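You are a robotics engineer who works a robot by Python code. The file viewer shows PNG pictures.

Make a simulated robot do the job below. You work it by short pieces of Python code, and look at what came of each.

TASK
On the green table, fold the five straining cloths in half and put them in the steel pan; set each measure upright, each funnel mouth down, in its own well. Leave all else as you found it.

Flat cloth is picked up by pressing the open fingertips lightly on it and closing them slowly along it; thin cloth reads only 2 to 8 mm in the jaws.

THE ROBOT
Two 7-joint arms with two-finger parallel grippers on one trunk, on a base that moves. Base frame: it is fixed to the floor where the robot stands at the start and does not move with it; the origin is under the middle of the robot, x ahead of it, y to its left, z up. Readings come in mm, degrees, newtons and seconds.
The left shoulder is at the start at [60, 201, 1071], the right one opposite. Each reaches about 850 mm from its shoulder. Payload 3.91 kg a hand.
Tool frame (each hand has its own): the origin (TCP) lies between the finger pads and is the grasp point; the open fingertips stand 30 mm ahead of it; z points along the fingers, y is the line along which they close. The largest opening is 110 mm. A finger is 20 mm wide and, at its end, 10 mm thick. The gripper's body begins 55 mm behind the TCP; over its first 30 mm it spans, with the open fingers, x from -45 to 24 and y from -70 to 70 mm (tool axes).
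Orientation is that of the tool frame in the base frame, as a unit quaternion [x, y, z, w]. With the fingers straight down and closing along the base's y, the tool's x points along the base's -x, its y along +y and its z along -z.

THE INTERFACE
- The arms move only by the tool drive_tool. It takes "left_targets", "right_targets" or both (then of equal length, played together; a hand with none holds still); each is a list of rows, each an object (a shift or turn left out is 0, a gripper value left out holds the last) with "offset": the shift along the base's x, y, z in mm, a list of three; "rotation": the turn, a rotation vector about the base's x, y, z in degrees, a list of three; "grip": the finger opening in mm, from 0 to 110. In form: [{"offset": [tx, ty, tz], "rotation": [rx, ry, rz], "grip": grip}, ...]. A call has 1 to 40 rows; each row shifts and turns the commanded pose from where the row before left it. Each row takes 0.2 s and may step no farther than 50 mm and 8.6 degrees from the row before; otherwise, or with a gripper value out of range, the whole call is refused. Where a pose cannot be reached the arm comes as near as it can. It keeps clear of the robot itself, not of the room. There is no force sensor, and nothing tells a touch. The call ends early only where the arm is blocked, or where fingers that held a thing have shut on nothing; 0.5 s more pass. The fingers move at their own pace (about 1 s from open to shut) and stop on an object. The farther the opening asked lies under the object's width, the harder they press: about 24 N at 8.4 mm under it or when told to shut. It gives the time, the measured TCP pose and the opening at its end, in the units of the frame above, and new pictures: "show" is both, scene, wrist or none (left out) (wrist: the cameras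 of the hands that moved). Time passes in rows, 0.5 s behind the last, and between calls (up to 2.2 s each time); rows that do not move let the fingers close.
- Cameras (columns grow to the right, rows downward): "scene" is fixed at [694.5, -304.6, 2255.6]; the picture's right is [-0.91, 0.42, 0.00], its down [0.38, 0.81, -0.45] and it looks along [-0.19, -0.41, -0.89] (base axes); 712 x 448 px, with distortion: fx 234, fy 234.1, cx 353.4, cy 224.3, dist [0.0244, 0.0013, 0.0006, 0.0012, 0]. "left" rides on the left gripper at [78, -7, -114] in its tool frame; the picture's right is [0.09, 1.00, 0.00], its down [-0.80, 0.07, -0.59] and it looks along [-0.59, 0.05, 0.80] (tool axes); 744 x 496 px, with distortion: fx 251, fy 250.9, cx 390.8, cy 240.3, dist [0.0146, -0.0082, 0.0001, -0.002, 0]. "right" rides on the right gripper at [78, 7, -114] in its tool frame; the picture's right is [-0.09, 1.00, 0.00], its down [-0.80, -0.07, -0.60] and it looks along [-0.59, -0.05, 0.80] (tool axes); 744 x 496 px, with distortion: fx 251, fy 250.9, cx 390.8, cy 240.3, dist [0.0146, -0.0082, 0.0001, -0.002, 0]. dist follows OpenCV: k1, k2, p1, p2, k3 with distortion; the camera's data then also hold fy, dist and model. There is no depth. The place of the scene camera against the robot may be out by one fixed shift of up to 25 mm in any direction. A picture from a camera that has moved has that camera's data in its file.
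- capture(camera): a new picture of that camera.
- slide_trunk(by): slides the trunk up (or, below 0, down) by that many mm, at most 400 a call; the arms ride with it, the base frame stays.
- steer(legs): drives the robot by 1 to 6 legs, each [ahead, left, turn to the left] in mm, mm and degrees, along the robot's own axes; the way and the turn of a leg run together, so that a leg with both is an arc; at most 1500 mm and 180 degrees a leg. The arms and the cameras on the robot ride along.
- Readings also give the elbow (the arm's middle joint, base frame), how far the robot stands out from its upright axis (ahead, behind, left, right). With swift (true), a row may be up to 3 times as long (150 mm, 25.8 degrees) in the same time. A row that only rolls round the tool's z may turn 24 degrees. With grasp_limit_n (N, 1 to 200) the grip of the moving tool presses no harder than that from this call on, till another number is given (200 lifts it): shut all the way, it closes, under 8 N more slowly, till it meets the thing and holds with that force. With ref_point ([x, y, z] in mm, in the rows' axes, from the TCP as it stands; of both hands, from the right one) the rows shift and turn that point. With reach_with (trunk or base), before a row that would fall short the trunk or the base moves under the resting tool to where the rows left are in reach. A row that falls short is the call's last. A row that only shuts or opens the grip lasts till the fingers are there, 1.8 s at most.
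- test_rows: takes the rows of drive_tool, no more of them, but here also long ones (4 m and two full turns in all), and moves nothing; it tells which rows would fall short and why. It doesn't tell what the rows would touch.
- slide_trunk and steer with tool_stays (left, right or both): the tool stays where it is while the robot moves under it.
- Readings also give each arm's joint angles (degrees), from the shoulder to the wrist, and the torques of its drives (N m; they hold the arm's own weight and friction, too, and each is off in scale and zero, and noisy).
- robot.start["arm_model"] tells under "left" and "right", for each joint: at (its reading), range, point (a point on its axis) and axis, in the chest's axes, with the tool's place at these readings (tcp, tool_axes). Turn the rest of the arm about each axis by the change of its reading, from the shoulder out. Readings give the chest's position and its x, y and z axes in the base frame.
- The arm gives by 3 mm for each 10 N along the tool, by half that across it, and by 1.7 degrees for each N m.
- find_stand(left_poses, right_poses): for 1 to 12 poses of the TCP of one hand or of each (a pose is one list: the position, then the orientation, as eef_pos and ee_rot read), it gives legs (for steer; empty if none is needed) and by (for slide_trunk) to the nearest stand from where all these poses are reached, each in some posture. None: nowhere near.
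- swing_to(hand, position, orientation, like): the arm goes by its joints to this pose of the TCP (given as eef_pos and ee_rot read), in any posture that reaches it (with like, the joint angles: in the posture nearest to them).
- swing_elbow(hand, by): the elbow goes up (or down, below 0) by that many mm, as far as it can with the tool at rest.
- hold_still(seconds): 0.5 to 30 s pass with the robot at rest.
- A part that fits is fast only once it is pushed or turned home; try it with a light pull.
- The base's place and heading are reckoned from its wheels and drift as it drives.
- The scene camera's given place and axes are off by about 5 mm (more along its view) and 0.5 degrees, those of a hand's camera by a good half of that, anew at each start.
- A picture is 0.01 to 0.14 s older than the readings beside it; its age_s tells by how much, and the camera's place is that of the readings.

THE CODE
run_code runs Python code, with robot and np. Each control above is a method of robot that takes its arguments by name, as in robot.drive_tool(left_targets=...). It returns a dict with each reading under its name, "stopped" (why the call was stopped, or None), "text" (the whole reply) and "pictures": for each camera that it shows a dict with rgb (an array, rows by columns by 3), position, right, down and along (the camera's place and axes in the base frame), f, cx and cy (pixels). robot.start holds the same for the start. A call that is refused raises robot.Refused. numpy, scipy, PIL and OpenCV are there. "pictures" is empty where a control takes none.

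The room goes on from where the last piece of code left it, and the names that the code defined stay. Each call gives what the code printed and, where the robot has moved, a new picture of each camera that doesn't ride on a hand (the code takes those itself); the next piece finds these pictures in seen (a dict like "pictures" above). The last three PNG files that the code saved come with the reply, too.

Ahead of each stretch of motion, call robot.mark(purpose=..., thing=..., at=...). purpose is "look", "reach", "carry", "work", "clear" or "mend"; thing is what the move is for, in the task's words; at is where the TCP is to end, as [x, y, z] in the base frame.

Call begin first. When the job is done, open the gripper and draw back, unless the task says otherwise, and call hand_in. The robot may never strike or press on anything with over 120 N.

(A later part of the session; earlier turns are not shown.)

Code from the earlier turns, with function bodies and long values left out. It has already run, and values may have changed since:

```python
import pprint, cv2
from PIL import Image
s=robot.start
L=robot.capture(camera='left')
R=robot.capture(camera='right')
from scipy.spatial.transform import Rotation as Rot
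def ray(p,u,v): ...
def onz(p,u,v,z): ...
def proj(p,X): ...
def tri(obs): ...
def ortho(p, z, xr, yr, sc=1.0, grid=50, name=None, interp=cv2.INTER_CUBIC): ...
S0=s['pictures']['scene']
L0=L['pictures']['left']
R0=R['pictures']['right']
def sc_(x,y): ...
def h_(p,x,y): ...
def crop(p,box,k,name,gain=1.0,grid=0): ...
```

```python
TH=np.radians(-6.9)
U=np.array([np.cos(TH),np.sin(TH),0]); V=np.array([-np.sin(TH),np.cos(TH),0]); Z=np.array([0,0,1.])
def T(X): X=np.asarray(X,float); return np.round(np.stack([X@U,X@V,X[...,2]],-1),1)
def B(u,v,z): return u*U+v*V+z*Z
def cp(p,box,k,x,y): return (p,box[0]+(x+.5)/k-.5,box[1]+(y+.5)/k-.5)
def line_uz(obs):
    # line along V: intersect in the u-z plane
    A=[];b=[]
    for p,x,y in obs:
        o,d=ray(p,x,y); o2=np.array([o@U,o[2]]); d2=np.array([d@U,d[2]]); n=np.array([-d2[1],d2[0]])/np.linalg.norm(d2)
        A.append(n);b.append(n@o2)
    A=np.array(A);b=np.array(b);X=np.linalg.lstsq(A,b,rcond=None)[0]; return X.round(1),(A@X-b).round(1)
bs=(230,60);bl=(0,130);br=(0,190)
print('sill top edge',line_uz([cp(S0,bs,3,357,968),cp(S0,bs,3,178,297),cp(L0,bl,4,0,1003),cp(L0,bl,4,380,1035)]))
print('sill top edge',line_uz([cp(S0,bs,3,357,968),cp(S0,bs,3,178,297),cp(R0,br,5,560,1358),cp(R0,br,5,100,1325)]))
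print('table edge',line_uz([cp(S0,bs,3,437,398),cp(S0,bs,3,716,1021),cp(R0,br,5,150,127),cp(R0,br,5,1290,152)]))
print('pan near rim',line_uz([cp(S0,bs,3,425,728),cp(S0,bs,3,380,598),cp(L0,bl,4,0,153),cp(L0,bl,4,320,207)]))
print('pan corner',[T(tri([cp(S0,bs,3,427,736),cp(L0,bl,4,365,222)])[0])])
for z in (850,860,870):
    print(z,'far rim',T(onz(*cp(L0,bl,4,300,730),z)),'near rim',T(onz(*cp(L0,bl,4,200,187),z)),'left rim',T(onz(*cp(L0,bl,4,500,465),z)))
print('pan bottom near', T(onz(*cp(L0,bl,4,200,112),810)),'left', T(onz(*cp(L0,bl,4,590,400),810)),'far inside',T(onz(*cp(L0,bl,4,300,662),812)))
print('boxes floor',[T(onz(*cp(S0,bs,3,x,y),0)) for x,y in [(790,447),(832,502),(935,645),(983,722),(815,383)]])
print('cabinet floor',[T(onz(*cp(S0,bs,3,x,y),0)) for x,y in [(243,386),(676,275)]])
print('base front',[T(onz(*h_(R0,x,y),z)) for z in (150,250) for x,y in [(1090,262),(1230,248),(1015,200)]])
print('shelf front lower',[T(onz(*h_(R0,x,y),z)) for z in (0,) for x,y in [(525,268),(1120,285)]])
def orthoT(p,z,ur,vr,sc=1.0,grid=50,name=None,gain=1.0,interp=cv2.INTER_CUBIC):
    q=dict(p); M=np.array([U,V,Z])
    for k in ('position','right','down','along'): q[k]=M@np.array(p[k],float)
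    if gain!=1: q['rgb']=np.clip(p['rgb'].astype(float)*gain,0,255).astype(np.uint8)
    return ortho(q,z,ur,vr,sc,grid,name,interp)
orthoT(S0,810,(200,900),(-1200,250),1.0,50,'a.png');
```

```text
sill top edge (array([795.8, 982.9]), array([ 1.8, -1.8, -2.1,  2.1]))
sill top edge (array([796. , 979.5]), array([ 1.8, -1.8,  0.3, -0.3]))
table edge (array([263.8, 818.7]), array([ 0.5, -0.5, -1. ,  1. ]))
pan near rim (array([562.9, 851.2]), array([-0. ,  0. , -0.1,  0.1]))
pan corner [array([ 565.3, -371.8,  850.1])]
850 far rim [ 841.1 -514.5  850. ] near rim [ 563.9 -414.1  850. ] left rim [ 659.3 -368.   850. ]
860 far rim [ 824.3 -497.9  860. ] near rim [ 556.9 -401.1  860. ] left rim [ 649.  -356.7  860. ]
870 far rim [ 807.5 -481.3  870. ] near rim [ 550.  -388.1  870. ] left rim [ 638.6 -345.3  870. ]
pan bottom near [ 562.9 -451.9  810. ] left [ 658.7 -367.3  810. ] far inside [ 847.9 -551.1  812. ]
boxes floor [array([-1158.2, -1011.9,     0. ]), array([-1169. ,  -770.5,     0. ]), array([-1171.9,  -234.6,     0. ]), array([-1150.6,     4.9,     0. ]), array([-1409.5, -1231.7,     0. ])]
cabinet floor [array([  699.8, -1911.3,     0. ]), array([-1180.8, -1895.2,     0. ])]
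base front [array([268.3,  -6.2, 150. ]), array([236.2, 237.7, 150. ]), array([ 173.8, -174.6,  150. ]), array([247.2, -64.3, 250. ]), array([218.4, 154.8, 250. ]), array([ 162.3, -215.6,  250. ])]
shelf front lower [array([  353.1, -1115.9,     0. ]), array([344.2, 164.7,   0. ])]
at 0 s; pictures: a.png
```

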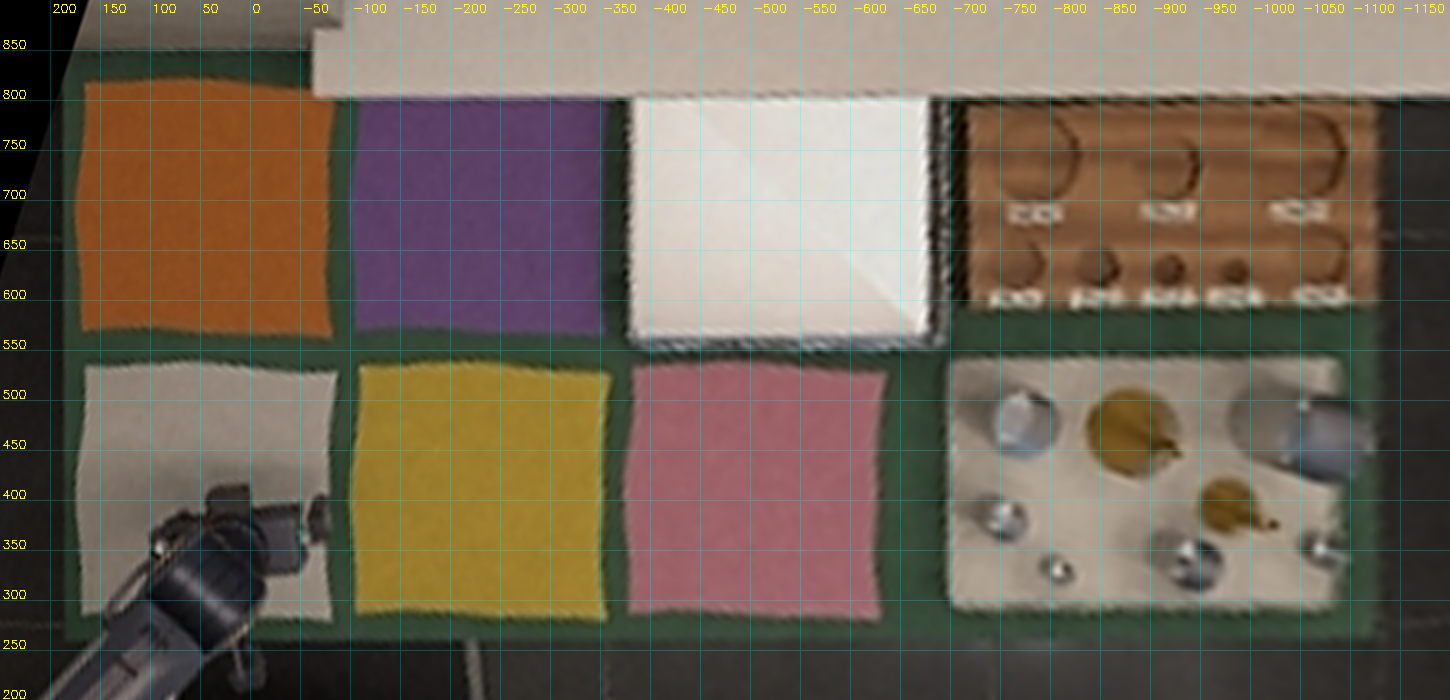

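```python
from scipy.spatial.transform import Slerp
ST={'r':s}
def upd(r):
    if 'left_eef_pos' in r: ST['r']=r
    return r
def pose(h):
    r=ST['r']; return np.array(r[h+'_eef_pos'],float), Rot.from_quat(r[h+'_ee_rot'])
def ori(yaw=0,tilt=0,roll=0):
    # table frame. yaw 0: fingers down, tool x = -U (camera toward robot); tilt>0: fingers point to +U; roll>0: fingers point to +V
    R0_=Rot.from_matrix(np.array([-U,V,-Z]).T)
    return Rot.from_rotvec(np.radians(roll)*U)*Rot.from_rotvec(-np.radians(tilt)*V)*Rot.from_rotvec(np.radians(yaw)*Z)*R0_
def show(r=None):
    r=r or ST['r']
    print('t',r['time_s'],'stopped',r['stopped'],'base',r['robot x, y, heading'],'chest z',r['chest position'][2])
    for h in ('left','right'):
        R_=Rot.from_quat(r[h+'_ee_rot']).as_matrix()
        print(' ',h,T(r[h+'_eef_pos']),'grip',r[h+'_grip_width'],'z',np.round([R_[:,2]@U,R_[:,2]@V,R_[2,2]],3),'x',np.round([R_[:,0]@U,R_[:,0]@V,R_[2,0]],3),'q',r[h+'_joint angles'],'tq',r[h+'_joint torques'],'elb',T(r[h+'_elbow']))
def sample(p0,R0_,g0,wps,n,blend=True,ease=True):
    # wps: list of (pos base, Rot or None, grip or None); returns n poses along a rounded path
    P=[p0]+[np.array(w[0],float) for w in wps]; Rs=[R0_]; G=[g0]
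    for w in wps:
        Rs.append(w[1] if w[1] is not None else Rs[-1]); G.append(w[2] if len(w)>2 and w[2] is not None else G[-1])
    d=[max(np.linalg.norm(P[i+1]-P[i]),np.degrees((Rs[i+1]*Rs[i].inv()).magnitude())*5.8,1e-3) for i in range(len(wps))]
    c=np.r_[0,np.cumsum(d)]
    if n is None: return c[-1]
    w=np.ones(n)
    if ease and n>=4: w[0]=0.6; w[-1]=0.45
    t=np.cumsum(w)/w.sum()*c[-1]; t[-1]=c[-1]
    sl=Slerp(c,Rot.concatenate(Rs)); P=np.array(P)
    f=lambda tt: np.array([np.interp(tt,c,P[:,k]) for k in range(3)])
    out=[]
    for i,tt in enumerate(t):
        p=f(tt)
        if blend:
            hh=min(tt,c[-1]-tt,25); p=np.mean([f(tt+e*hh) for e in np.linspace(-1,1,7)],0)
        out.append((p,sl(min(tt,c[-1])),None if G[-1] is None else float(np.interp(tt,c,[g if g is not None else G[-1] for g in G]))))
    return out
def torows(p0,R0_,pts):
    rows=[]
    for p,R_,g in pts:
        row={'offset':[float(x) for x in np.round(p-p0,3)],'rotation':[float(x) for x in np.round(np.degrees((R_*R0_.inv()).as_rotvec()),4)]}
        if g is not None: row['grip']=round(float(g),1)
        rows.append(row); p0,R0_=p,R_
    return rows
GR={'left':110.,'right':110.}
CMD={}
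def cur(h): return CMD[h] if h in CMD else pose(h)
def plan(left=None,right=None,step=42,n=None,**kw):
    W={h:w for h,w in (('left',left),('right',right)) if w}
    if n is None:
        Lm=max(sample(*cur(h),GR[h],w,None) for h,w in W.items()); n=max(1,int(np.ceil(Lm/step+(0.95 if Lm/step>2.5 else 0))))
    out={}
    for h,w in W.items():
        rows=torows(*cur(h),sample(*cur(h),GR[h],w,n,**kw))
        if all(len(x)<3 or x[2] is None for x in w):
            for r_ in rows: r_.pop('grip',None)
        out[h+'_targets']=rows
    return out
def drive(a,show_='none',quiet=False,**kw):
    new={}
    for h in ('left','right'):
        if h+'_targets' in a:
            p,R_=cur(h)
            for r_ in a[h+'_targets']:
                p=p+np.array(r_.get('offset',[0,0,0])); R_=Rot.from_rotvec(np.radians(r_.get('rotation',[0,0,0])))*R_
            new[h]=(p,R_)
    r=upd(robot.drive_tool(**a,show=show_,**kw))
    for h in new:
        CMD[h]=new[h]
        for r_ in a[h+'_targets']:
            if 'grip' in r_: GR[h]=r_['grip']
    if r['stopped']: CMD.clear(); print('STOPPED',r['stopped']); print(r['text'][:600])
    if not quiet: show(r)
    return r
def go(left=None,right=None,step=42,n=None,show_='none',quiet=False,blend=True,ease=True,**kw):
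    return drive(plan(left,right,step,n,blend=blend,ease=ease),show_,quiet,**kw)
def base_to(u,v,hd=-6.9,**kw):
    x,y,h=ST['r']['robot x, y, heading']; d=B(u,v,0)-np.array([x,y,0]); a=np.radians(h+(hd-h)/2)
    leg=[float(d[0]*np.cos(a)+d[1]*np.sin(a)),float(-d[0]*np.sin(a)+d[1]*np.cos(a)),float(hd-h)]
    r=upd(robot.steer(legs=[leg],**kw)); CMD.clear(); show(r); return r
def cap(h): return robot.capture(camera=h)['pictures'][h]
def save(p,name,k=2,gain=1.0):
    im=Image.fromarray(np.clip(p['rgb'].astype(float)*gain,0,255).astype(np.uint8)); im.resize((im.width*k,im.height*k),Image.LANCZOS).save(name)
def P7(p,R_): return [float(x) for x in p]+[float(x) for x in R_.as_quat()]
OL=ori(-90); OR=ori(90)
print(OL.as_matrix().round(2),OR.as_matrix().round(2))
for nm,u,v in (('white',408,43),('orange',692,43),('yellow',408,-230)):
    r=robot.find_stand(left_poses=[P7(B(u,v+95,840),OL),P7(B(u,v+95,1020),OL)],right_poses=[P7(B(u,v-95,840),OR),P7(B(u,v-95,1020),OR)])
    print(nm,r['text'])
a=plan(left=[(B(408,138,1000),OL,60)],right=[(B(330,-300,1020),ori(45),None),(B(408,-52,1000),OR,60)])
print(robot.test_rows(**a)['text'])
```

```text
[[ 0.12  0.99  0.  ]
 [ 0.99 -0.12  0.  ]
 [ 0.    0.   -1.  ]] [[-0.12 -0.99  0.  ]
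 [-0.99  0.12  0.  ]
 [-0.    0.   -1.  ]]
white legs: [[0.0, 0.0, 15.0]]
by: 0.0
orange legs: [[600.0, 450.0, 0.0], [0.0, 0.0, -60.0]]
by: 0.0
yellow legs: []
by: 0.0
every row is in reach
at 0 s; pictures: scene
```

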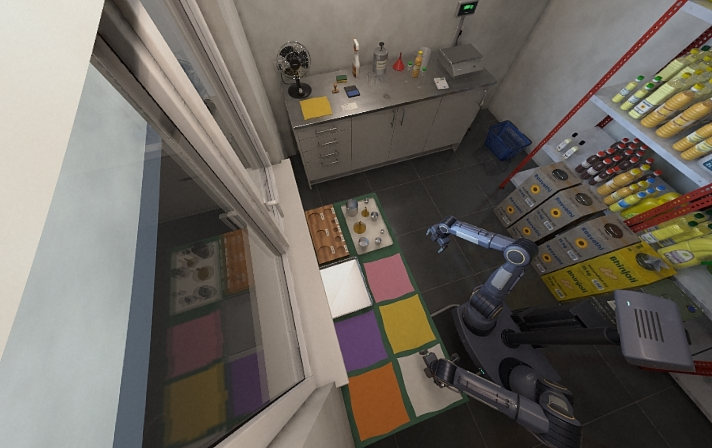

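```python
from scipy.optimize import least_squares
AM=s['arm_model']
def fk(h,q,full=False):
    m=AM[h]; R_=np.eye(3); t=np.zeros(3); pts=[]
    for i in range(7):
        a=np.array(m['axis'][i]); a=a/np.linalg.norm(a); p=np.array(m['point'][i]); pts.append(R_@p+t)
        Ri=cv2.Rodrigues(a*np.radians(q[i]-m['at'][i]))[0]
        t=R_@(p-Ri@p)+t; R_=R_@Ri
    p=R_@np.array(m['tcp'])+t; A=R_@np.array(m['tool_axes']).T
    return (p,A,np.array(pts)) if full else (p,A)
def ik(h,p,R_,bu,bv,cz=1070,q0=None,hd=-6.9,w=0.02):
    Rb=Rot.from_euler('z',hd,degrees=True).as_matrix(); pc=Rb.T@(p-B(bu,bv,cz)); Rc=Rb.T@R_.as_matrix()
    rg=np.array(AM[h]['range']); q0=np.clip(np.array(q0,float),rg[:,0]+3,rg[:,1]-3)
    def f(q):
        pp,A=fk(h,q); return np.r_[pp-pc,200*cv2.Rodrigues(A@Rc.T)[0].ravel(),w*(q-q0)]
    r=least_squares(f,q0,bounds=(rg[:,0]+2,rg[:,1]-2)); e=f(r.x)
    return r.x.round(0),round(float(np.linalg.norm(e[:3])),1),round(float(np.degrees(np.linalg.norm(e[3:6])/200)),1)
qL=[-10,30,0,90,0,60,-70]; qR=[10,30,0,90,0,60,-50]
for h,q in (('left',s['left_joint angles']),('right',s['right_joint angles'])):
    p,A,pts=fk(h,q,True); print(h,p.round(),np.linalg.norm(pts[3]-pts[1]),np.linalg.norm(pts[5]-pts[3]))
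for u in (408,692):
  for bu in (0,30,60):
    for cz in (1070,):
        print(u,bu,cz,ik('left',B(u,138,840),OL,bu,43,cz,qL),ik('right',B(u,-52,840),OR,bu,43,cz,qR))
for tgt in (408,550,620,660,692):
    a=plan(left=[(B(408,95,1000),OL,60),(B(tgt,95,900),OL,60),(B(tgt,95,840),OL,60)],right=[(B(408,-95,1000),OR,60),(B(tgt,-95,900),OR,60),(B(tgt,-95,840),OR,60)],n=20)
    print(tgt,robot.test_rows(**a)['text'])
```

```text
left [435. -82. -52.] 338.0397757661836 311.98374957481406
right [  67. -585.  -49.] 337.97440731535175 312.1039890786135
408 0 1070 (array([-28.,  49., -16., 112., -15.,  28., -60.]), 0.0, 0.0) (array([-20.,  47.,  -7., 112., -29.,  30., -48.]), 0.0, 0.0)
408 30 1070 (array([-31.,  47., -18., 118., -14.,  24., -59.]), 0.0, 0.0) (array([-24.,  46.,  -9., 118., -29.,  26., -46.]), 0.0, 0.0)
408 60 1070 (array([-35.,  46., -21., 123., -12.,  20., -58.]), 0.0, 0.0) (array([-28.,  45., -13., 123., -28.,  22., -44.]), 0.0, 0.0)
692 0 1070 (array([-10.,  87.,  -9.,  17., -11.,  79., -79.]), 0.1, 0.0) (array([ -9.,  87.,  -6.,  18., -14.,  79., -78.]), 0.0, 0.0)
692 30 1070 (array([-12.,  77.,  -9.,  39., -12.,  68., -76.]), 0.0, 0.0) (array([-10.,  77.,  -3.,  39., -18.,  68., -74.]), 0.0, 0.0)
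692 60 1070 (array([-13.,  71.,  -9.,  52., -13.,  61., -73.]), 0.0, 0.0) (array([-10.,  71.,  -2.,  53., -20.,  61., -71.]), 0.0, 0.0)
408 every row is in reach
550 every row is in reach
620 every row is in reach
660 every row is in reach
692 left hand would fall short: row 18, 19 (row 18: joint 4 at its end (1 is at the shoulder); short by 4.0 mm and 0.0 degrees; no clear posture reaches the last pose from here; it does with the base 100.0 mm ahead and 0.0 to the left; it does with the tool turned by [-4.0, -30.0, 0.0] degrees about the base axes; with reach_with the robot looks for a place from which the rows are in reach)
at 0 s; pictures: scene
```

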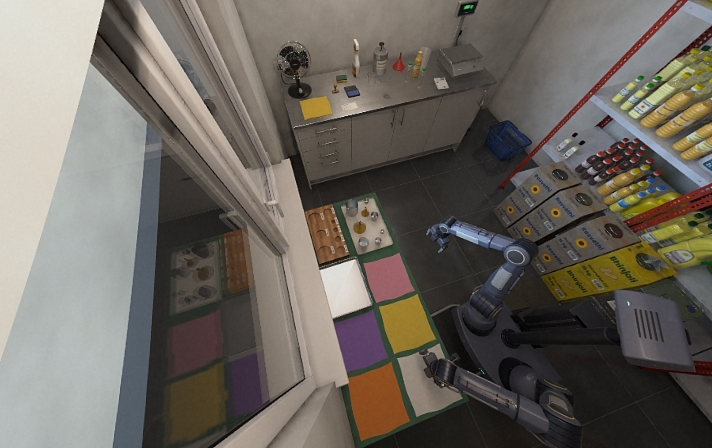

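```python
robot.mark(purpose='reach',thing='white straining cloth',at=list(B(408,138,842)))
base_to(35,0)
a=plan(left=[(B(408,138,960),OL,60)],right=[(B(330,-300,1010),ori(45),None),(B(408,-52,960),OR,60)])
print(robot.test_rows(**a)['text'])
r=drive(a,'wrist')
L1=r['pictures']['left'];R1=r['pictures']['right']
save(L1,'a.png');save(R1,'b.png')
```

```text
t 1.1 stopped None base [31.7, -3.1, -7.2] chest z 1070.4
  left [ 468.8  -86.9 1018. ] grip 109.8 z [-0.     0.002 -1.   ] x [-1.     0.004  0.   ] q [-38.7, 46.2, 2.7, 80.8, -18.4, 67.5, 50.1] tq [-3.71, -14.18, 1.72, -5.92, 0.06, -0.04, 0.02] elb [ 284.7  136.2 1343. ]
  right [  98.6 -588.3 1019.1] grip 109.8 z [ 0.  0. -1.] x [-1.     0.006  0.   ] q [-9.3, -14.2, -85.0, 100.9, -20.8, 61.5, -71.0] tq [0.3, 4.82, 1.55, -5.26, 0.07, -0.05, 0.09] elb [  10.4 -327.1 1374. ]
every row is in reach
t 5.5 stopped None base [31.8, -3.1, -7.1] chest z 1070.5
  left [408.4 139.9 960.2] grip 61.2 z [-0.005 -0.003 -1.   ] x [-0.002  1.    -0.003] q [-2.2, 23.3, 16.1, 118.5, -33.4, 50.6, -48.1] tq [-3.82, -10.35, 2.47, -3.95, 0.03, 0.01, 0.1] elb [ 228.5  301.6 1364. ]
  right [408.  -51.  960.4] grip 60.4 z [-0.001  0.001 -1.   ] x [ 0.004 -1.    -0.001] q [-29.0, 31.1, 0.3, 112.6, -23.5, 48.8, -43.6] tq [-3.87, -11.08, 1.2, -4.25, 0.01, 0.01, 0.05] elb [ 245.5 -222.1 1372. ]
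at 5 s; pictures: scene, a.png, b.png
```

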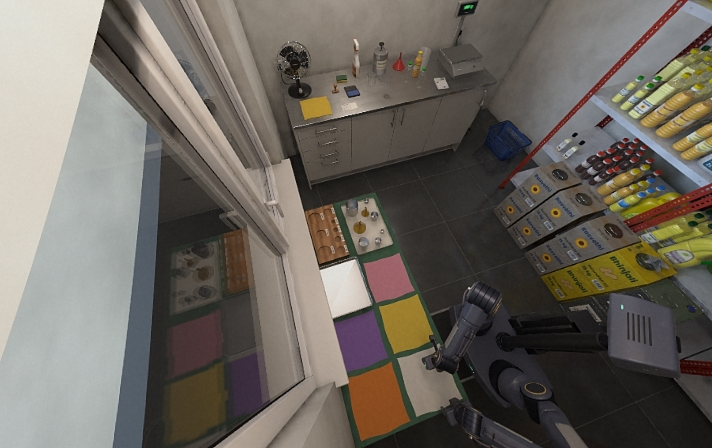

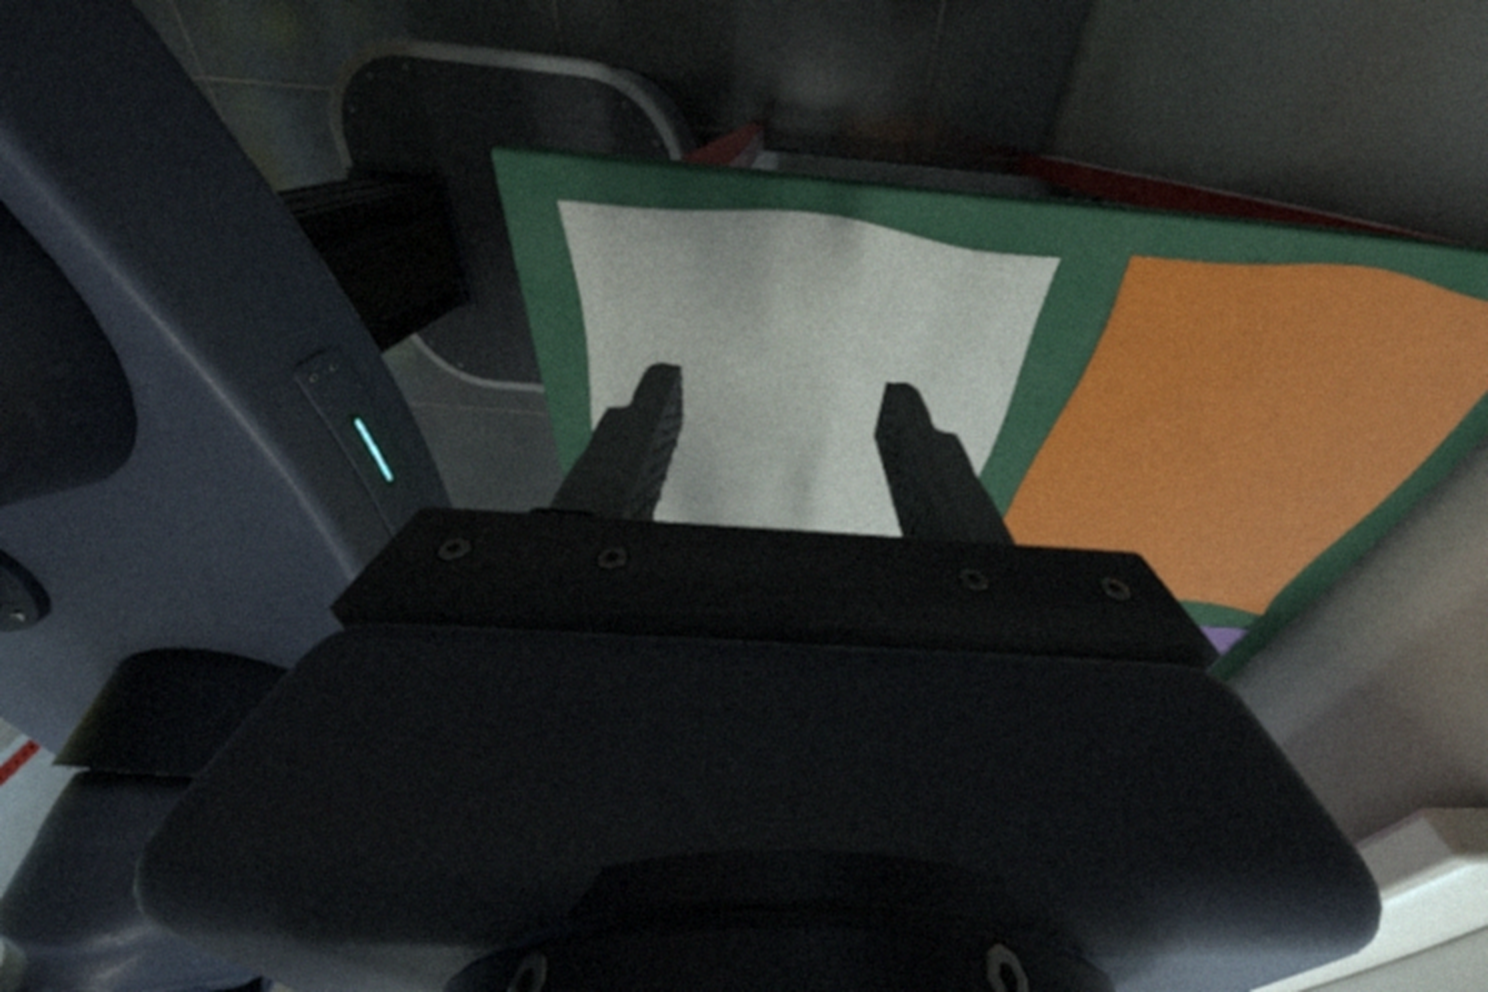

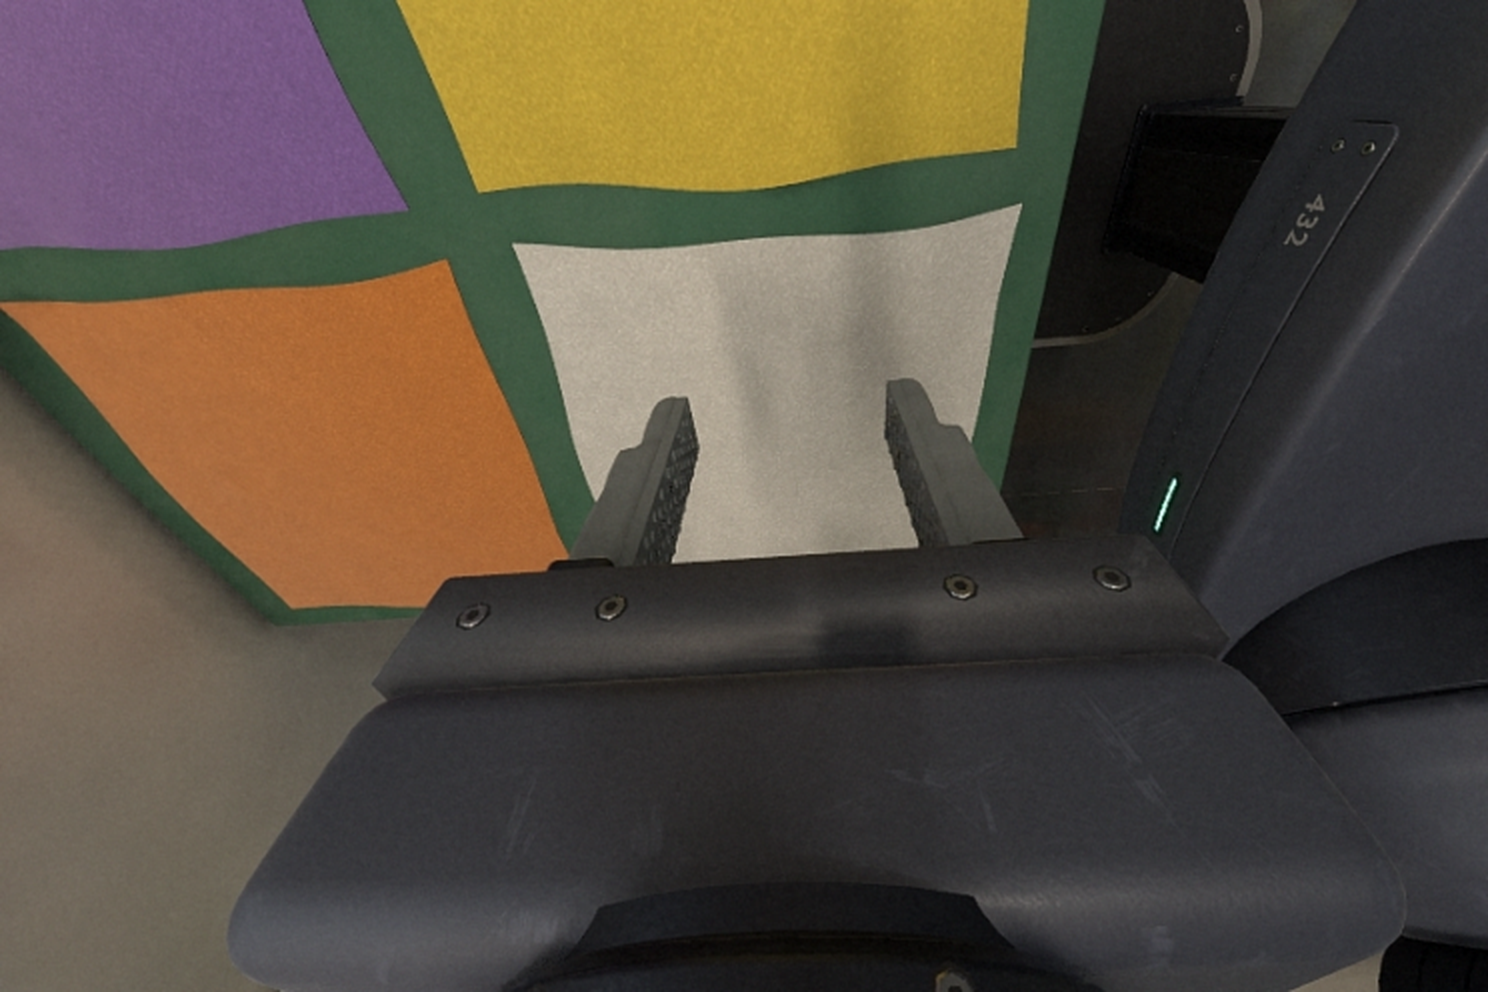

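```python
C={'wNL':[h_(L1,559,201),h_(L0,1240,38)],'wFR':[h_(R1,512,243),h_(L0,680,385)],'oNR':[h_(R1,447,260),h_(L0,682,428)],
'yFL':[h_(R1,479,192),h_(L0,648,386)],'pNL':[h_(R1,408,210),h_(L0,650,428)],'oFR':[h_(L1,1265,613),h_(R1,-1,302)],
'yNL':[h_(R1,1016,148),h_(R0,1343,490)],'wNR':[h_(R1,1022,204),h_(R0,1375,484)],'wFL':[h_(L1,1060,259),h_(R0,1421,668)],'oNL':[h_(L1,1131,256),h_(R0,1402,686)]}
for k,o in C.items():
    X,e=tri(o); print(k,T(X),e,[T(onz(*x,810)) for x in o])
a=orthoT(L1,810,(230,880),(-250,250),1.4,50,None,1.3);b=orthoT(R1,810,(230,880),(-250,250),1.4,50,None,1.2)
Image.fromarray(np.hstack([a,b])).save('a.png')
```

```text
wNL [294.1 170.8 796. ] [2.3, 2.3] [array([301.8, 172.9, 810. ]), array([294.9, 162.5, 810. ])]
wFR [538.6 -86.6 802.4] [0.2, 0.2] [array([535. , -87.8, 810. ]), array([534.4, -85.7, 810. ])]
oNR [573.  -81.9 804. ] [0.4, 0.4] [array([569.6, -82.9, 810. ]), array([568.7, -81.2, 810. ])]
yFL [ 545.2 -109.1  801.2] [0.6, 0.6] [array([ 541.2, -109.7,  810. ]), array([ 539.8, -107.4,  810. ])]
pNL [ 577.3 -105.   806.9] [1.4, 1.4] [array([ 577. , -105.4,  810. ]), array([ 573.7, -104.2,  810. ])]
oFR [831.7 -83.5 800.6] [2.0, 2.0] [array([820.6, -75. , 810. ]), array([813.4, -85.3, 810. ])]
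yNL [ 297.8 -106.   802.9] [0.2, 0.2] [array([ 300.4, -106.4,  810. ]), array([ 292.8, -116.4,  810. ])]
wNR [290.8 -83.2 802.9] [0.3, 0.3] [array([293.5, -84.2, 810. ]), array([286. , -94.3, 810. ])]
wFL [547.  168.4 800.7] [0.6, 0.6] [array([542.7, 169.9, 810. ]), array([532.4, 147. , 810. ])]
oNL [582.3 173.  801. ] [0.4, 0.4] [array([576.8, 174.3, 810. ]), array([567.4, 152.1, 810. ])]
at 5 s; pictures: a.png
```

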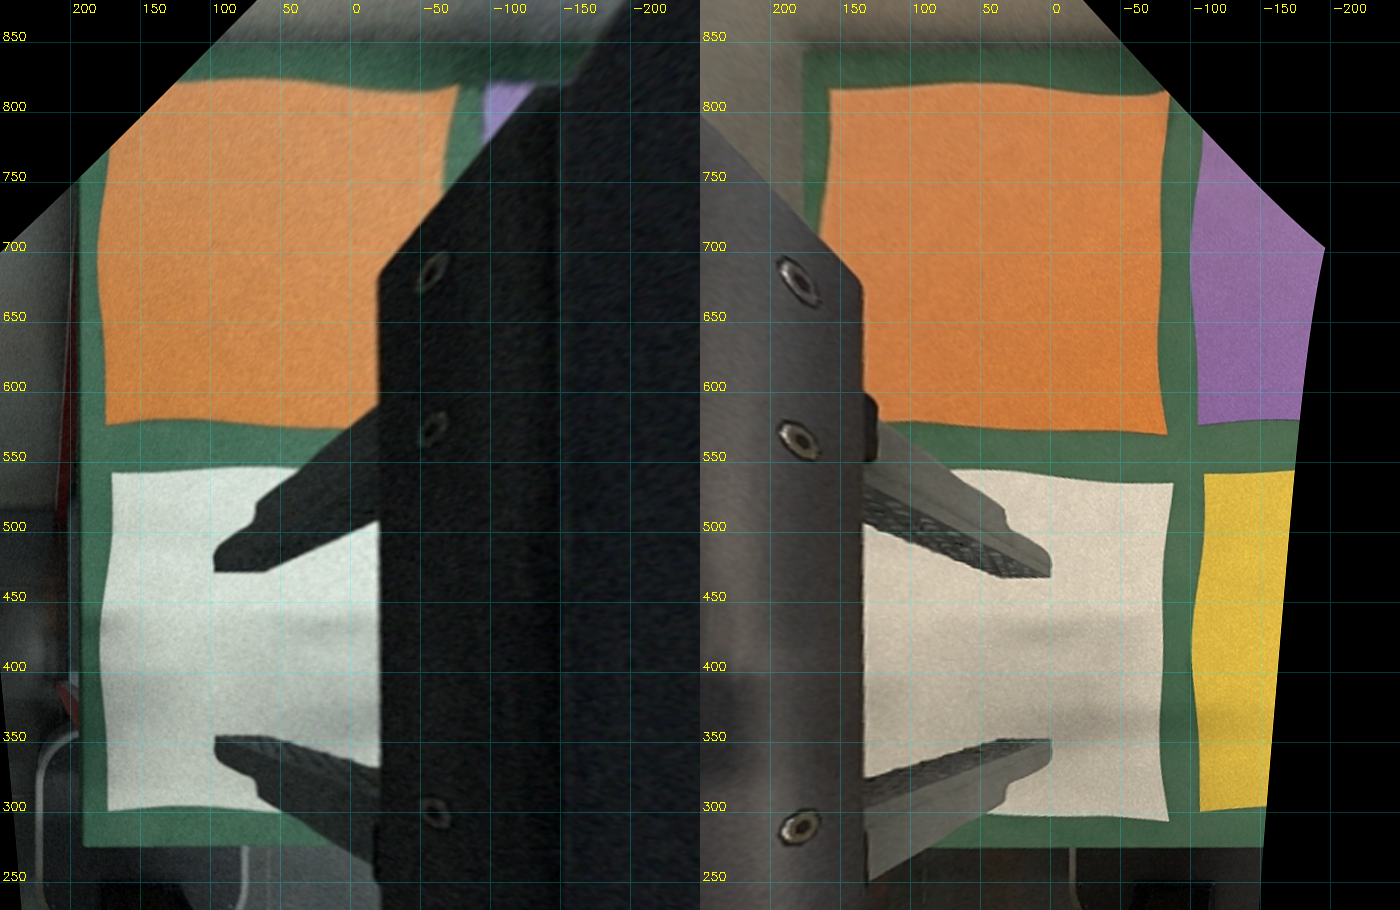

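```python
r=go(left=[(B(421.5,137,875),OL),(B(422,137,838),OL)],right=[(B(417,-51,875),OR),(B(417,-51,838),OR)],step=35,show_='wrist')
L2=r['pictures']['left'];R2=r['pictures']['right']
C={'wNL':[h_(L1,559,201)],}
save(L2,'a.png');save(R2,'b.png')
```

```text
t 6.9 stopped None base [31.8, -3.1, -7.1] chest z 1070.5
  left [421.5 138.7 838.9] grip 61.2 z [-0.005 -0.003 -1.   ] x [-0.002  1.    -0.003] q [-4.0, 42.5, 5.2, 118.5, -48.5, 31.6, -37.2] tq [-4.83, -13.05, 2.05, -1.94, 0.01, -0.04, 0.09] elb [ 321.8  270.6 1310. ]
  right [417.1 -50.3 838.8] grip 60.4 z [-0.001  0.001 -1.   ] x [ 0.004 -1.    -0.001] q [-27.0, 49.3, -5.3, 113.4, -30.5, 28.9, -38.8] tq [-4.99, -13.83, 0.97, -2.3, 0.04, 0.01, 0.04] elb [ 320.7 -169.7 1318. ]
at 7 s; pictures: scene, a.png, b.png
```

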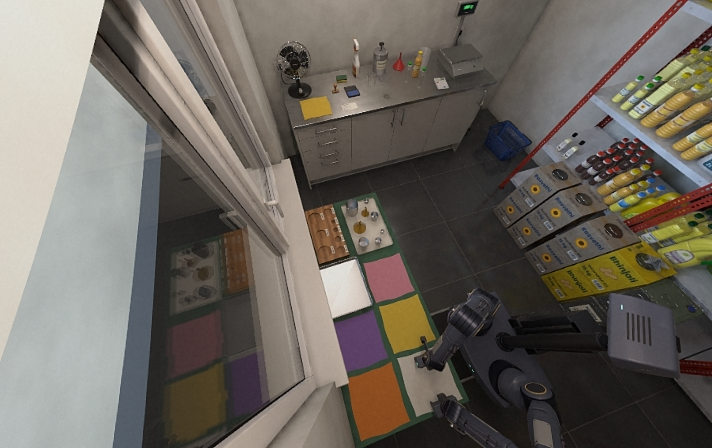

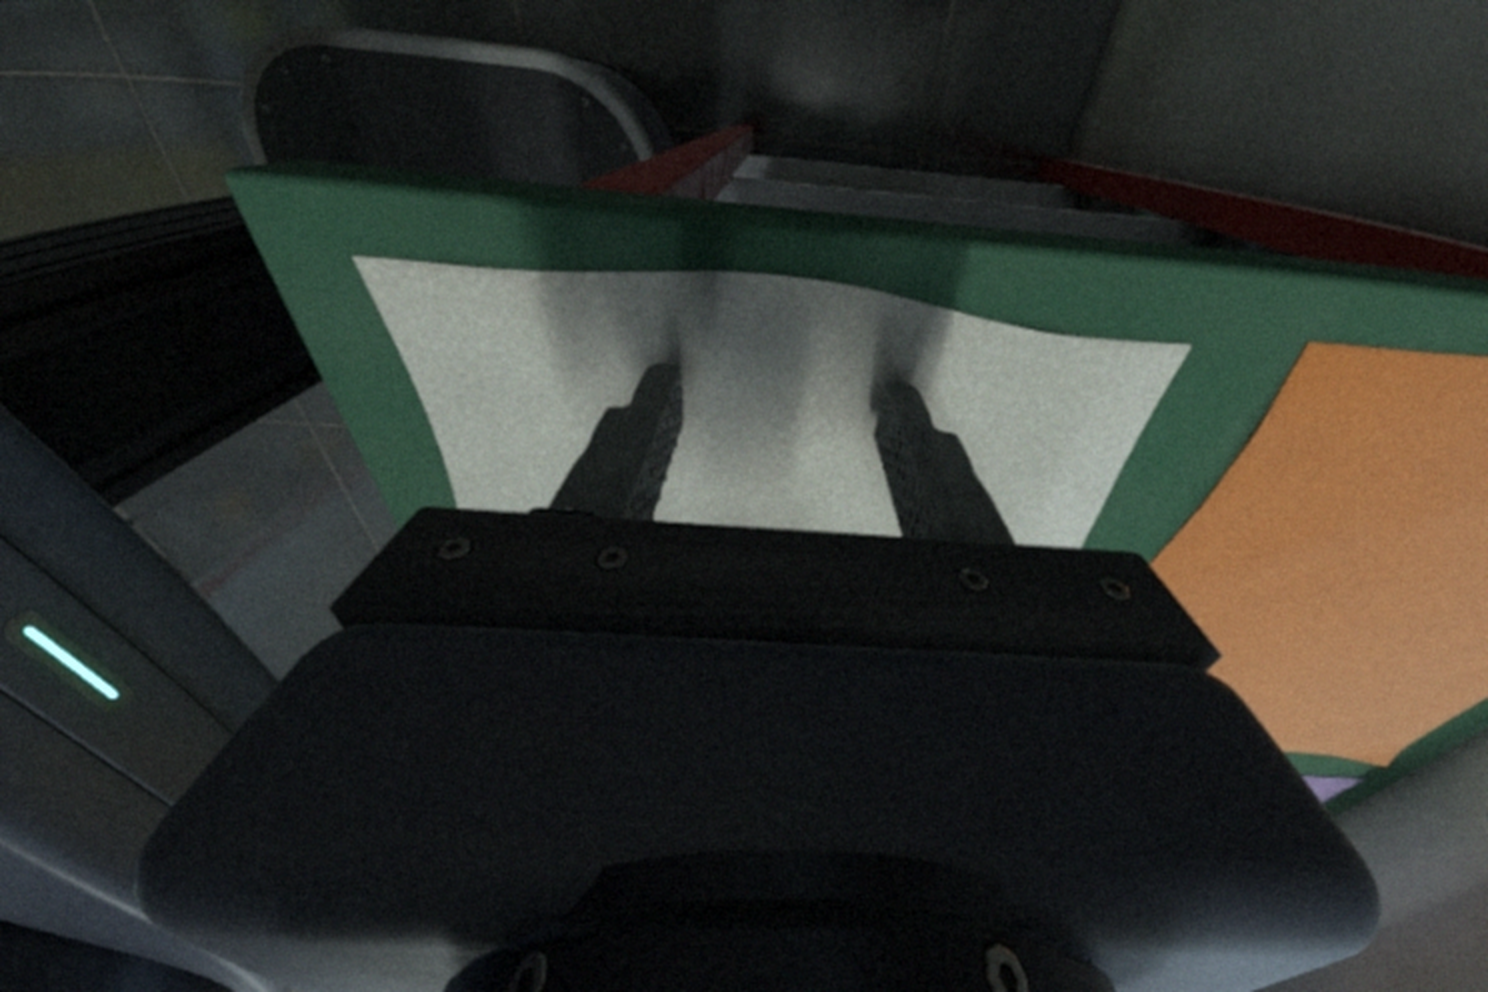

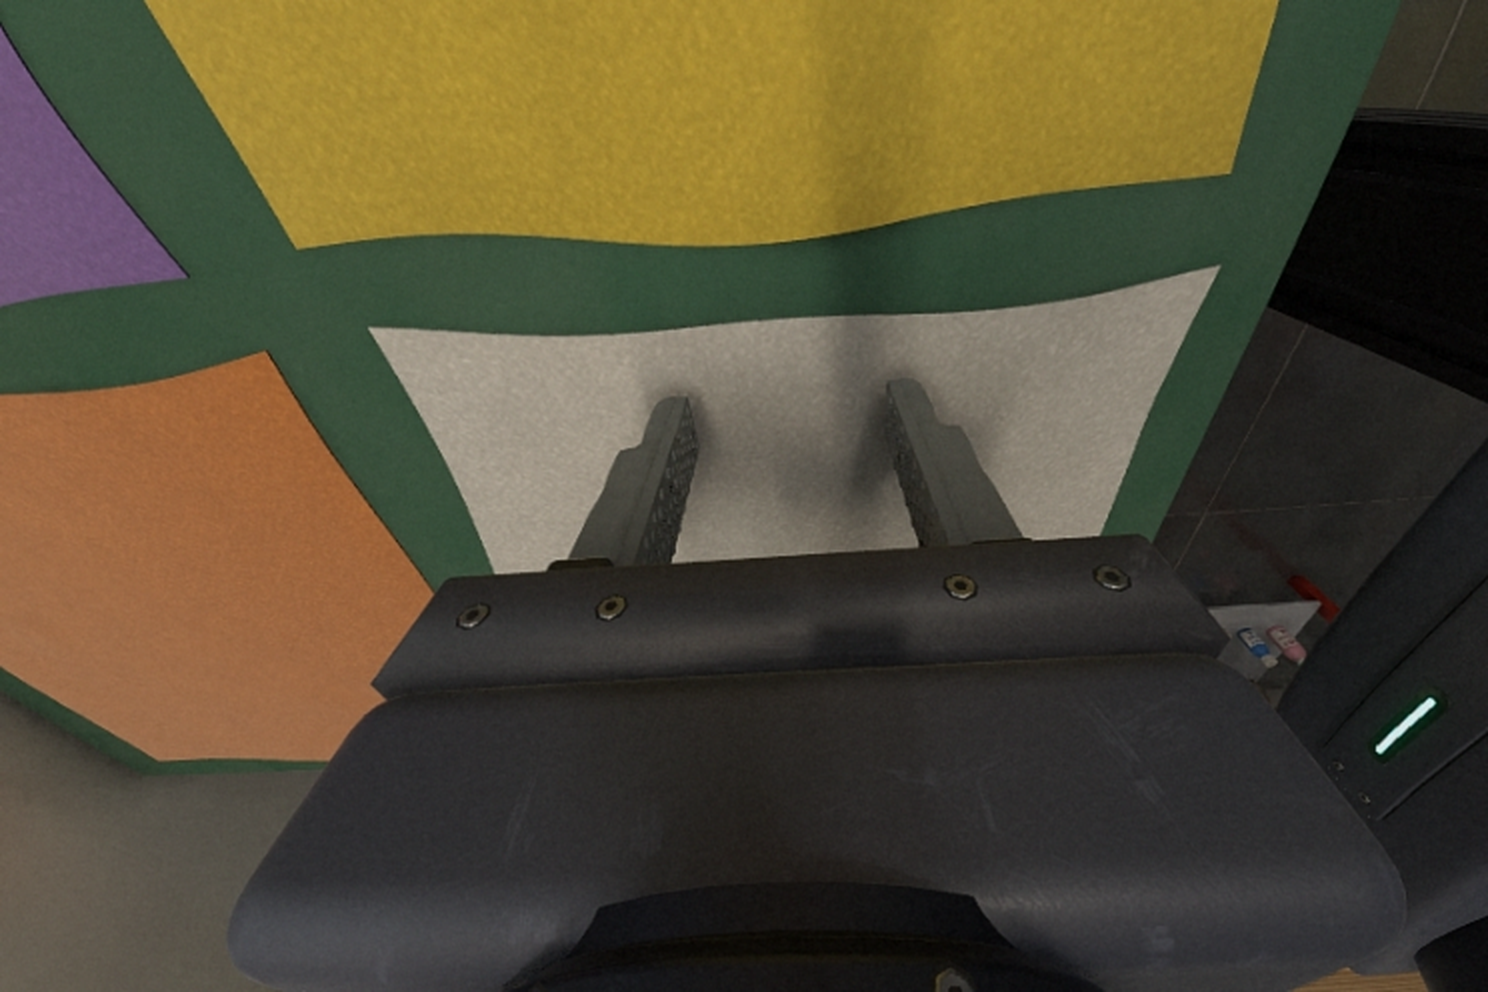

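```python
C={'wNL':[h_(L1,559,201),h_(L2,353,255)],'wFL':[h_(L1,1060,259),h_(L2,1191,345)],'oNL':[h_(L1,1131,256),h_(L2,1308,343)],'tab':[h_(L1,494,150),h_(L2,226,176)],
'wNR':[h_(R1,1022,204),h_(R2,1221,265)],'wFR':[h_(R1,512,243),h_(R2,368,327)],'oNR':[h_(R1,447,260),h_(R2,267,351)],'yFL':[h_(R1,479,192),h_(R2,297,249)],'yNL':[h_(R1,1016,148),h_(R2,1232,173)]}
for k,o in C.items():
    X,e=tri(o); print(k,T(X),e,[T(onz(*x,801.5)) for x in o])
print([T(onz(*h_(L2,x,y),801.5)) for x,y in [(447,470),(1110,490)]],[T(onz(*h_(R2,x,y),801.5)) for x,y in [(1155,410),(432,440)]])
r=go(left=[(B(422,137,831),OL)],right=[(B(417,-51,831),OR)],n=2)
```

```text
wNL [298.9 171.9 802.5] [0.3, 0.3] [array([298.6, 171.4, 801.5]), array([298. , 171.9, 801.5])]
wFL [548.  168.1 800.1] [0.0, 0.0] [array([547.3, 168.3, 801.5]), array([546.8, 168.5, 801.5])]
oNL [581.7 172.9 802.5] [0.1, 0.1] [array([582.4, 172.9, 801.5]), array([582.8, 172.5, 801.5])]
tab [273.  189.2 801.5] [0.2, 0.2] [array([273. , 189.4, 801.5]), array([273.1, 189. , 801.5])]
wNR [290.7 -83.  803.2] [0.1, 0.1] [array([290. , -82.7, 801.5]), array([289.4, -82.4, 801.5])]
wFR [539.  -86.1 801.8] [0.4, 0.4] [array([539.3, -86.4, 801.5]), array([539.1, -85.7, 801.5])]
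oNR [575.5 -81.1 800.7] [0.2, 0.2] [array([575. , -81.4, 801.5]), array([574.5, -81.1, 801.5])]
yFL [ 544.9 -108.8  802.9] [0.4, 0.4] [array([ 545.7, -109.1,  801.5]), array([ 546.1, -108.3,  801.5])]
yNL [ 298.2 -105.9  804.3] [0.1, 0.1] [array([ 297.1, -105.7,  801.5]), array([ 296.1, -105.4,  801.5])]
[array([301.3,  97.8, 801.5]), array([549. , 111.4, 801.5])] [array([291.7, -36.2, 801.5]), array([540. , -45.6, 801.5])]
t 8.0 stopped None base [31.8, -3.1, -7.1] chest z 1070.5
  left [421.7 139.5 831.7] grip 58.1 z [-0.007 -0.005 -1.   ] x [-0.002  1.    -0.005] q [-4.1, 43.6, 4.4, 118.3, -49.3, 30.6, -36.6] tq [-4.46, -13.0, 2.24, -2.22, 0.06, 0.03, 0.06] elb [ 327.1  268.2 1306. ]
  right [417.4 -50.2 831.7] grip 60.4 z [-0.001  0.001 -1.   ] x [ 0.004 -1.    -0.001] q [-27.0, 50.5, -5.8, 113.3, -30.9, 27.8, -38.6] tq [-4.18, -13.95, 1.03, -2.18, 0.02, 0.07, 0.03] elb [ 325.3 -166.1 1313. ]
at 8 s; pictures: scene
```

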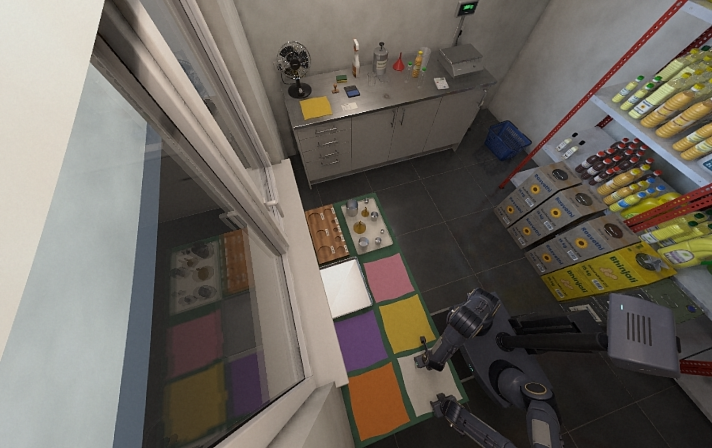

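```python
r=go(left=[(B(423,136,828.5),OL)],right=[(B(416.5,-51,828.5),OR)],n=1)
```

```text
t 8.9 stopped None base [31.7, -3.1, -7.1] chest z 1070.6
  left [422.3 138.7 831.1] grip 60.4 z [-0.003 -0.    -1.   ] x [-0.004  1.    -0.   ] q [-4.5, 43.9, 4.1, 118.1, -49.5, 30.6, -36.1] tq [-4.44, -11.73, 2.12, -2.44, -0.04, -0.51, 0.03] elb [ 328.4  266.4 1306. ]
  right [417.3 -49.9 831.3] grip 60.4 z [ 0.  0. -1.] x [ 0.004 -1.    -0.   ] q [-27.1, 50.7, -5.9, 113.1, -30.9, 27.8, -38.4] tq [-4.28, -11.85, 0.99, -1.95, 0.14, -0.19, 0.07] elb [ 325.1 -164.1 1313. ]
at 9 s; pictures: scene
```

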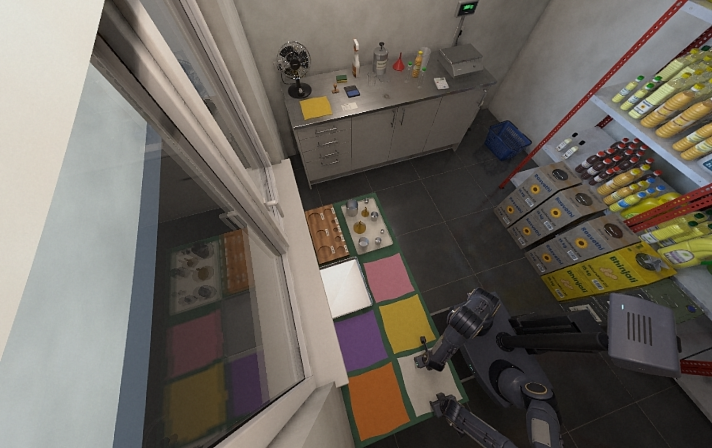

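```python
def close_slow(g0=60,st=6,hands=('left','right'),show_='wrist'):
    gs=list(np.arange(g0-st,11.9,-st))+[0]
    rows=[{'grip':float(g)} for g in gs]+[{}]
    return drive({h+'_targets':rows for h in hands},show_)
def both(r,name='a.png',gl=1.5,gr=1.2,k=1):
    ims=[np.clip(r['pictures'][h]['rgb'].astype(float)*g,0,255).astype(np.uint8) for h,g in (('left',gl),('right',gr))]
    Image.fromarray(np.hstack(ims)).save(name)
r=close_slow()
save(r['pictures']['left'],'a.png',2,1.4);save(r['pictures']['right'],'b.png',2,1.2)
```

```text
t 18.3 stopped None base [31.8, -3.1, -7.1] chest z 1070.5
  left [422.7 137.7 831.1] grip 2.7 z [-0.002  0.001 -1.   ] x [-0.007  1.     0.001] q [-4.9, 44.0, 4.0, 118.1, -49.7, 30.5, -35.6] tq [-4.24, -11.58, 1.88, -2.22, -0.02, -0.28, 0.05] elb [ 328.6  264.4 1306. ]
  right [416.5 -49.7 831.3] grip 1.9 z [ 0.003  0.    -1.   ] x [ 0.004 -1.    -0.   ] q [-27.3, 50.6, -6.0, 113.3, -31.0, 27.6, -38.2] tq [-3.35, -11.18, 0.41, -1.56, 0.04, -0.01, 0.04] elb [ 325.1 -164.1 1313. ]
at 18 s; pictures: scene, a.png, b.png
```

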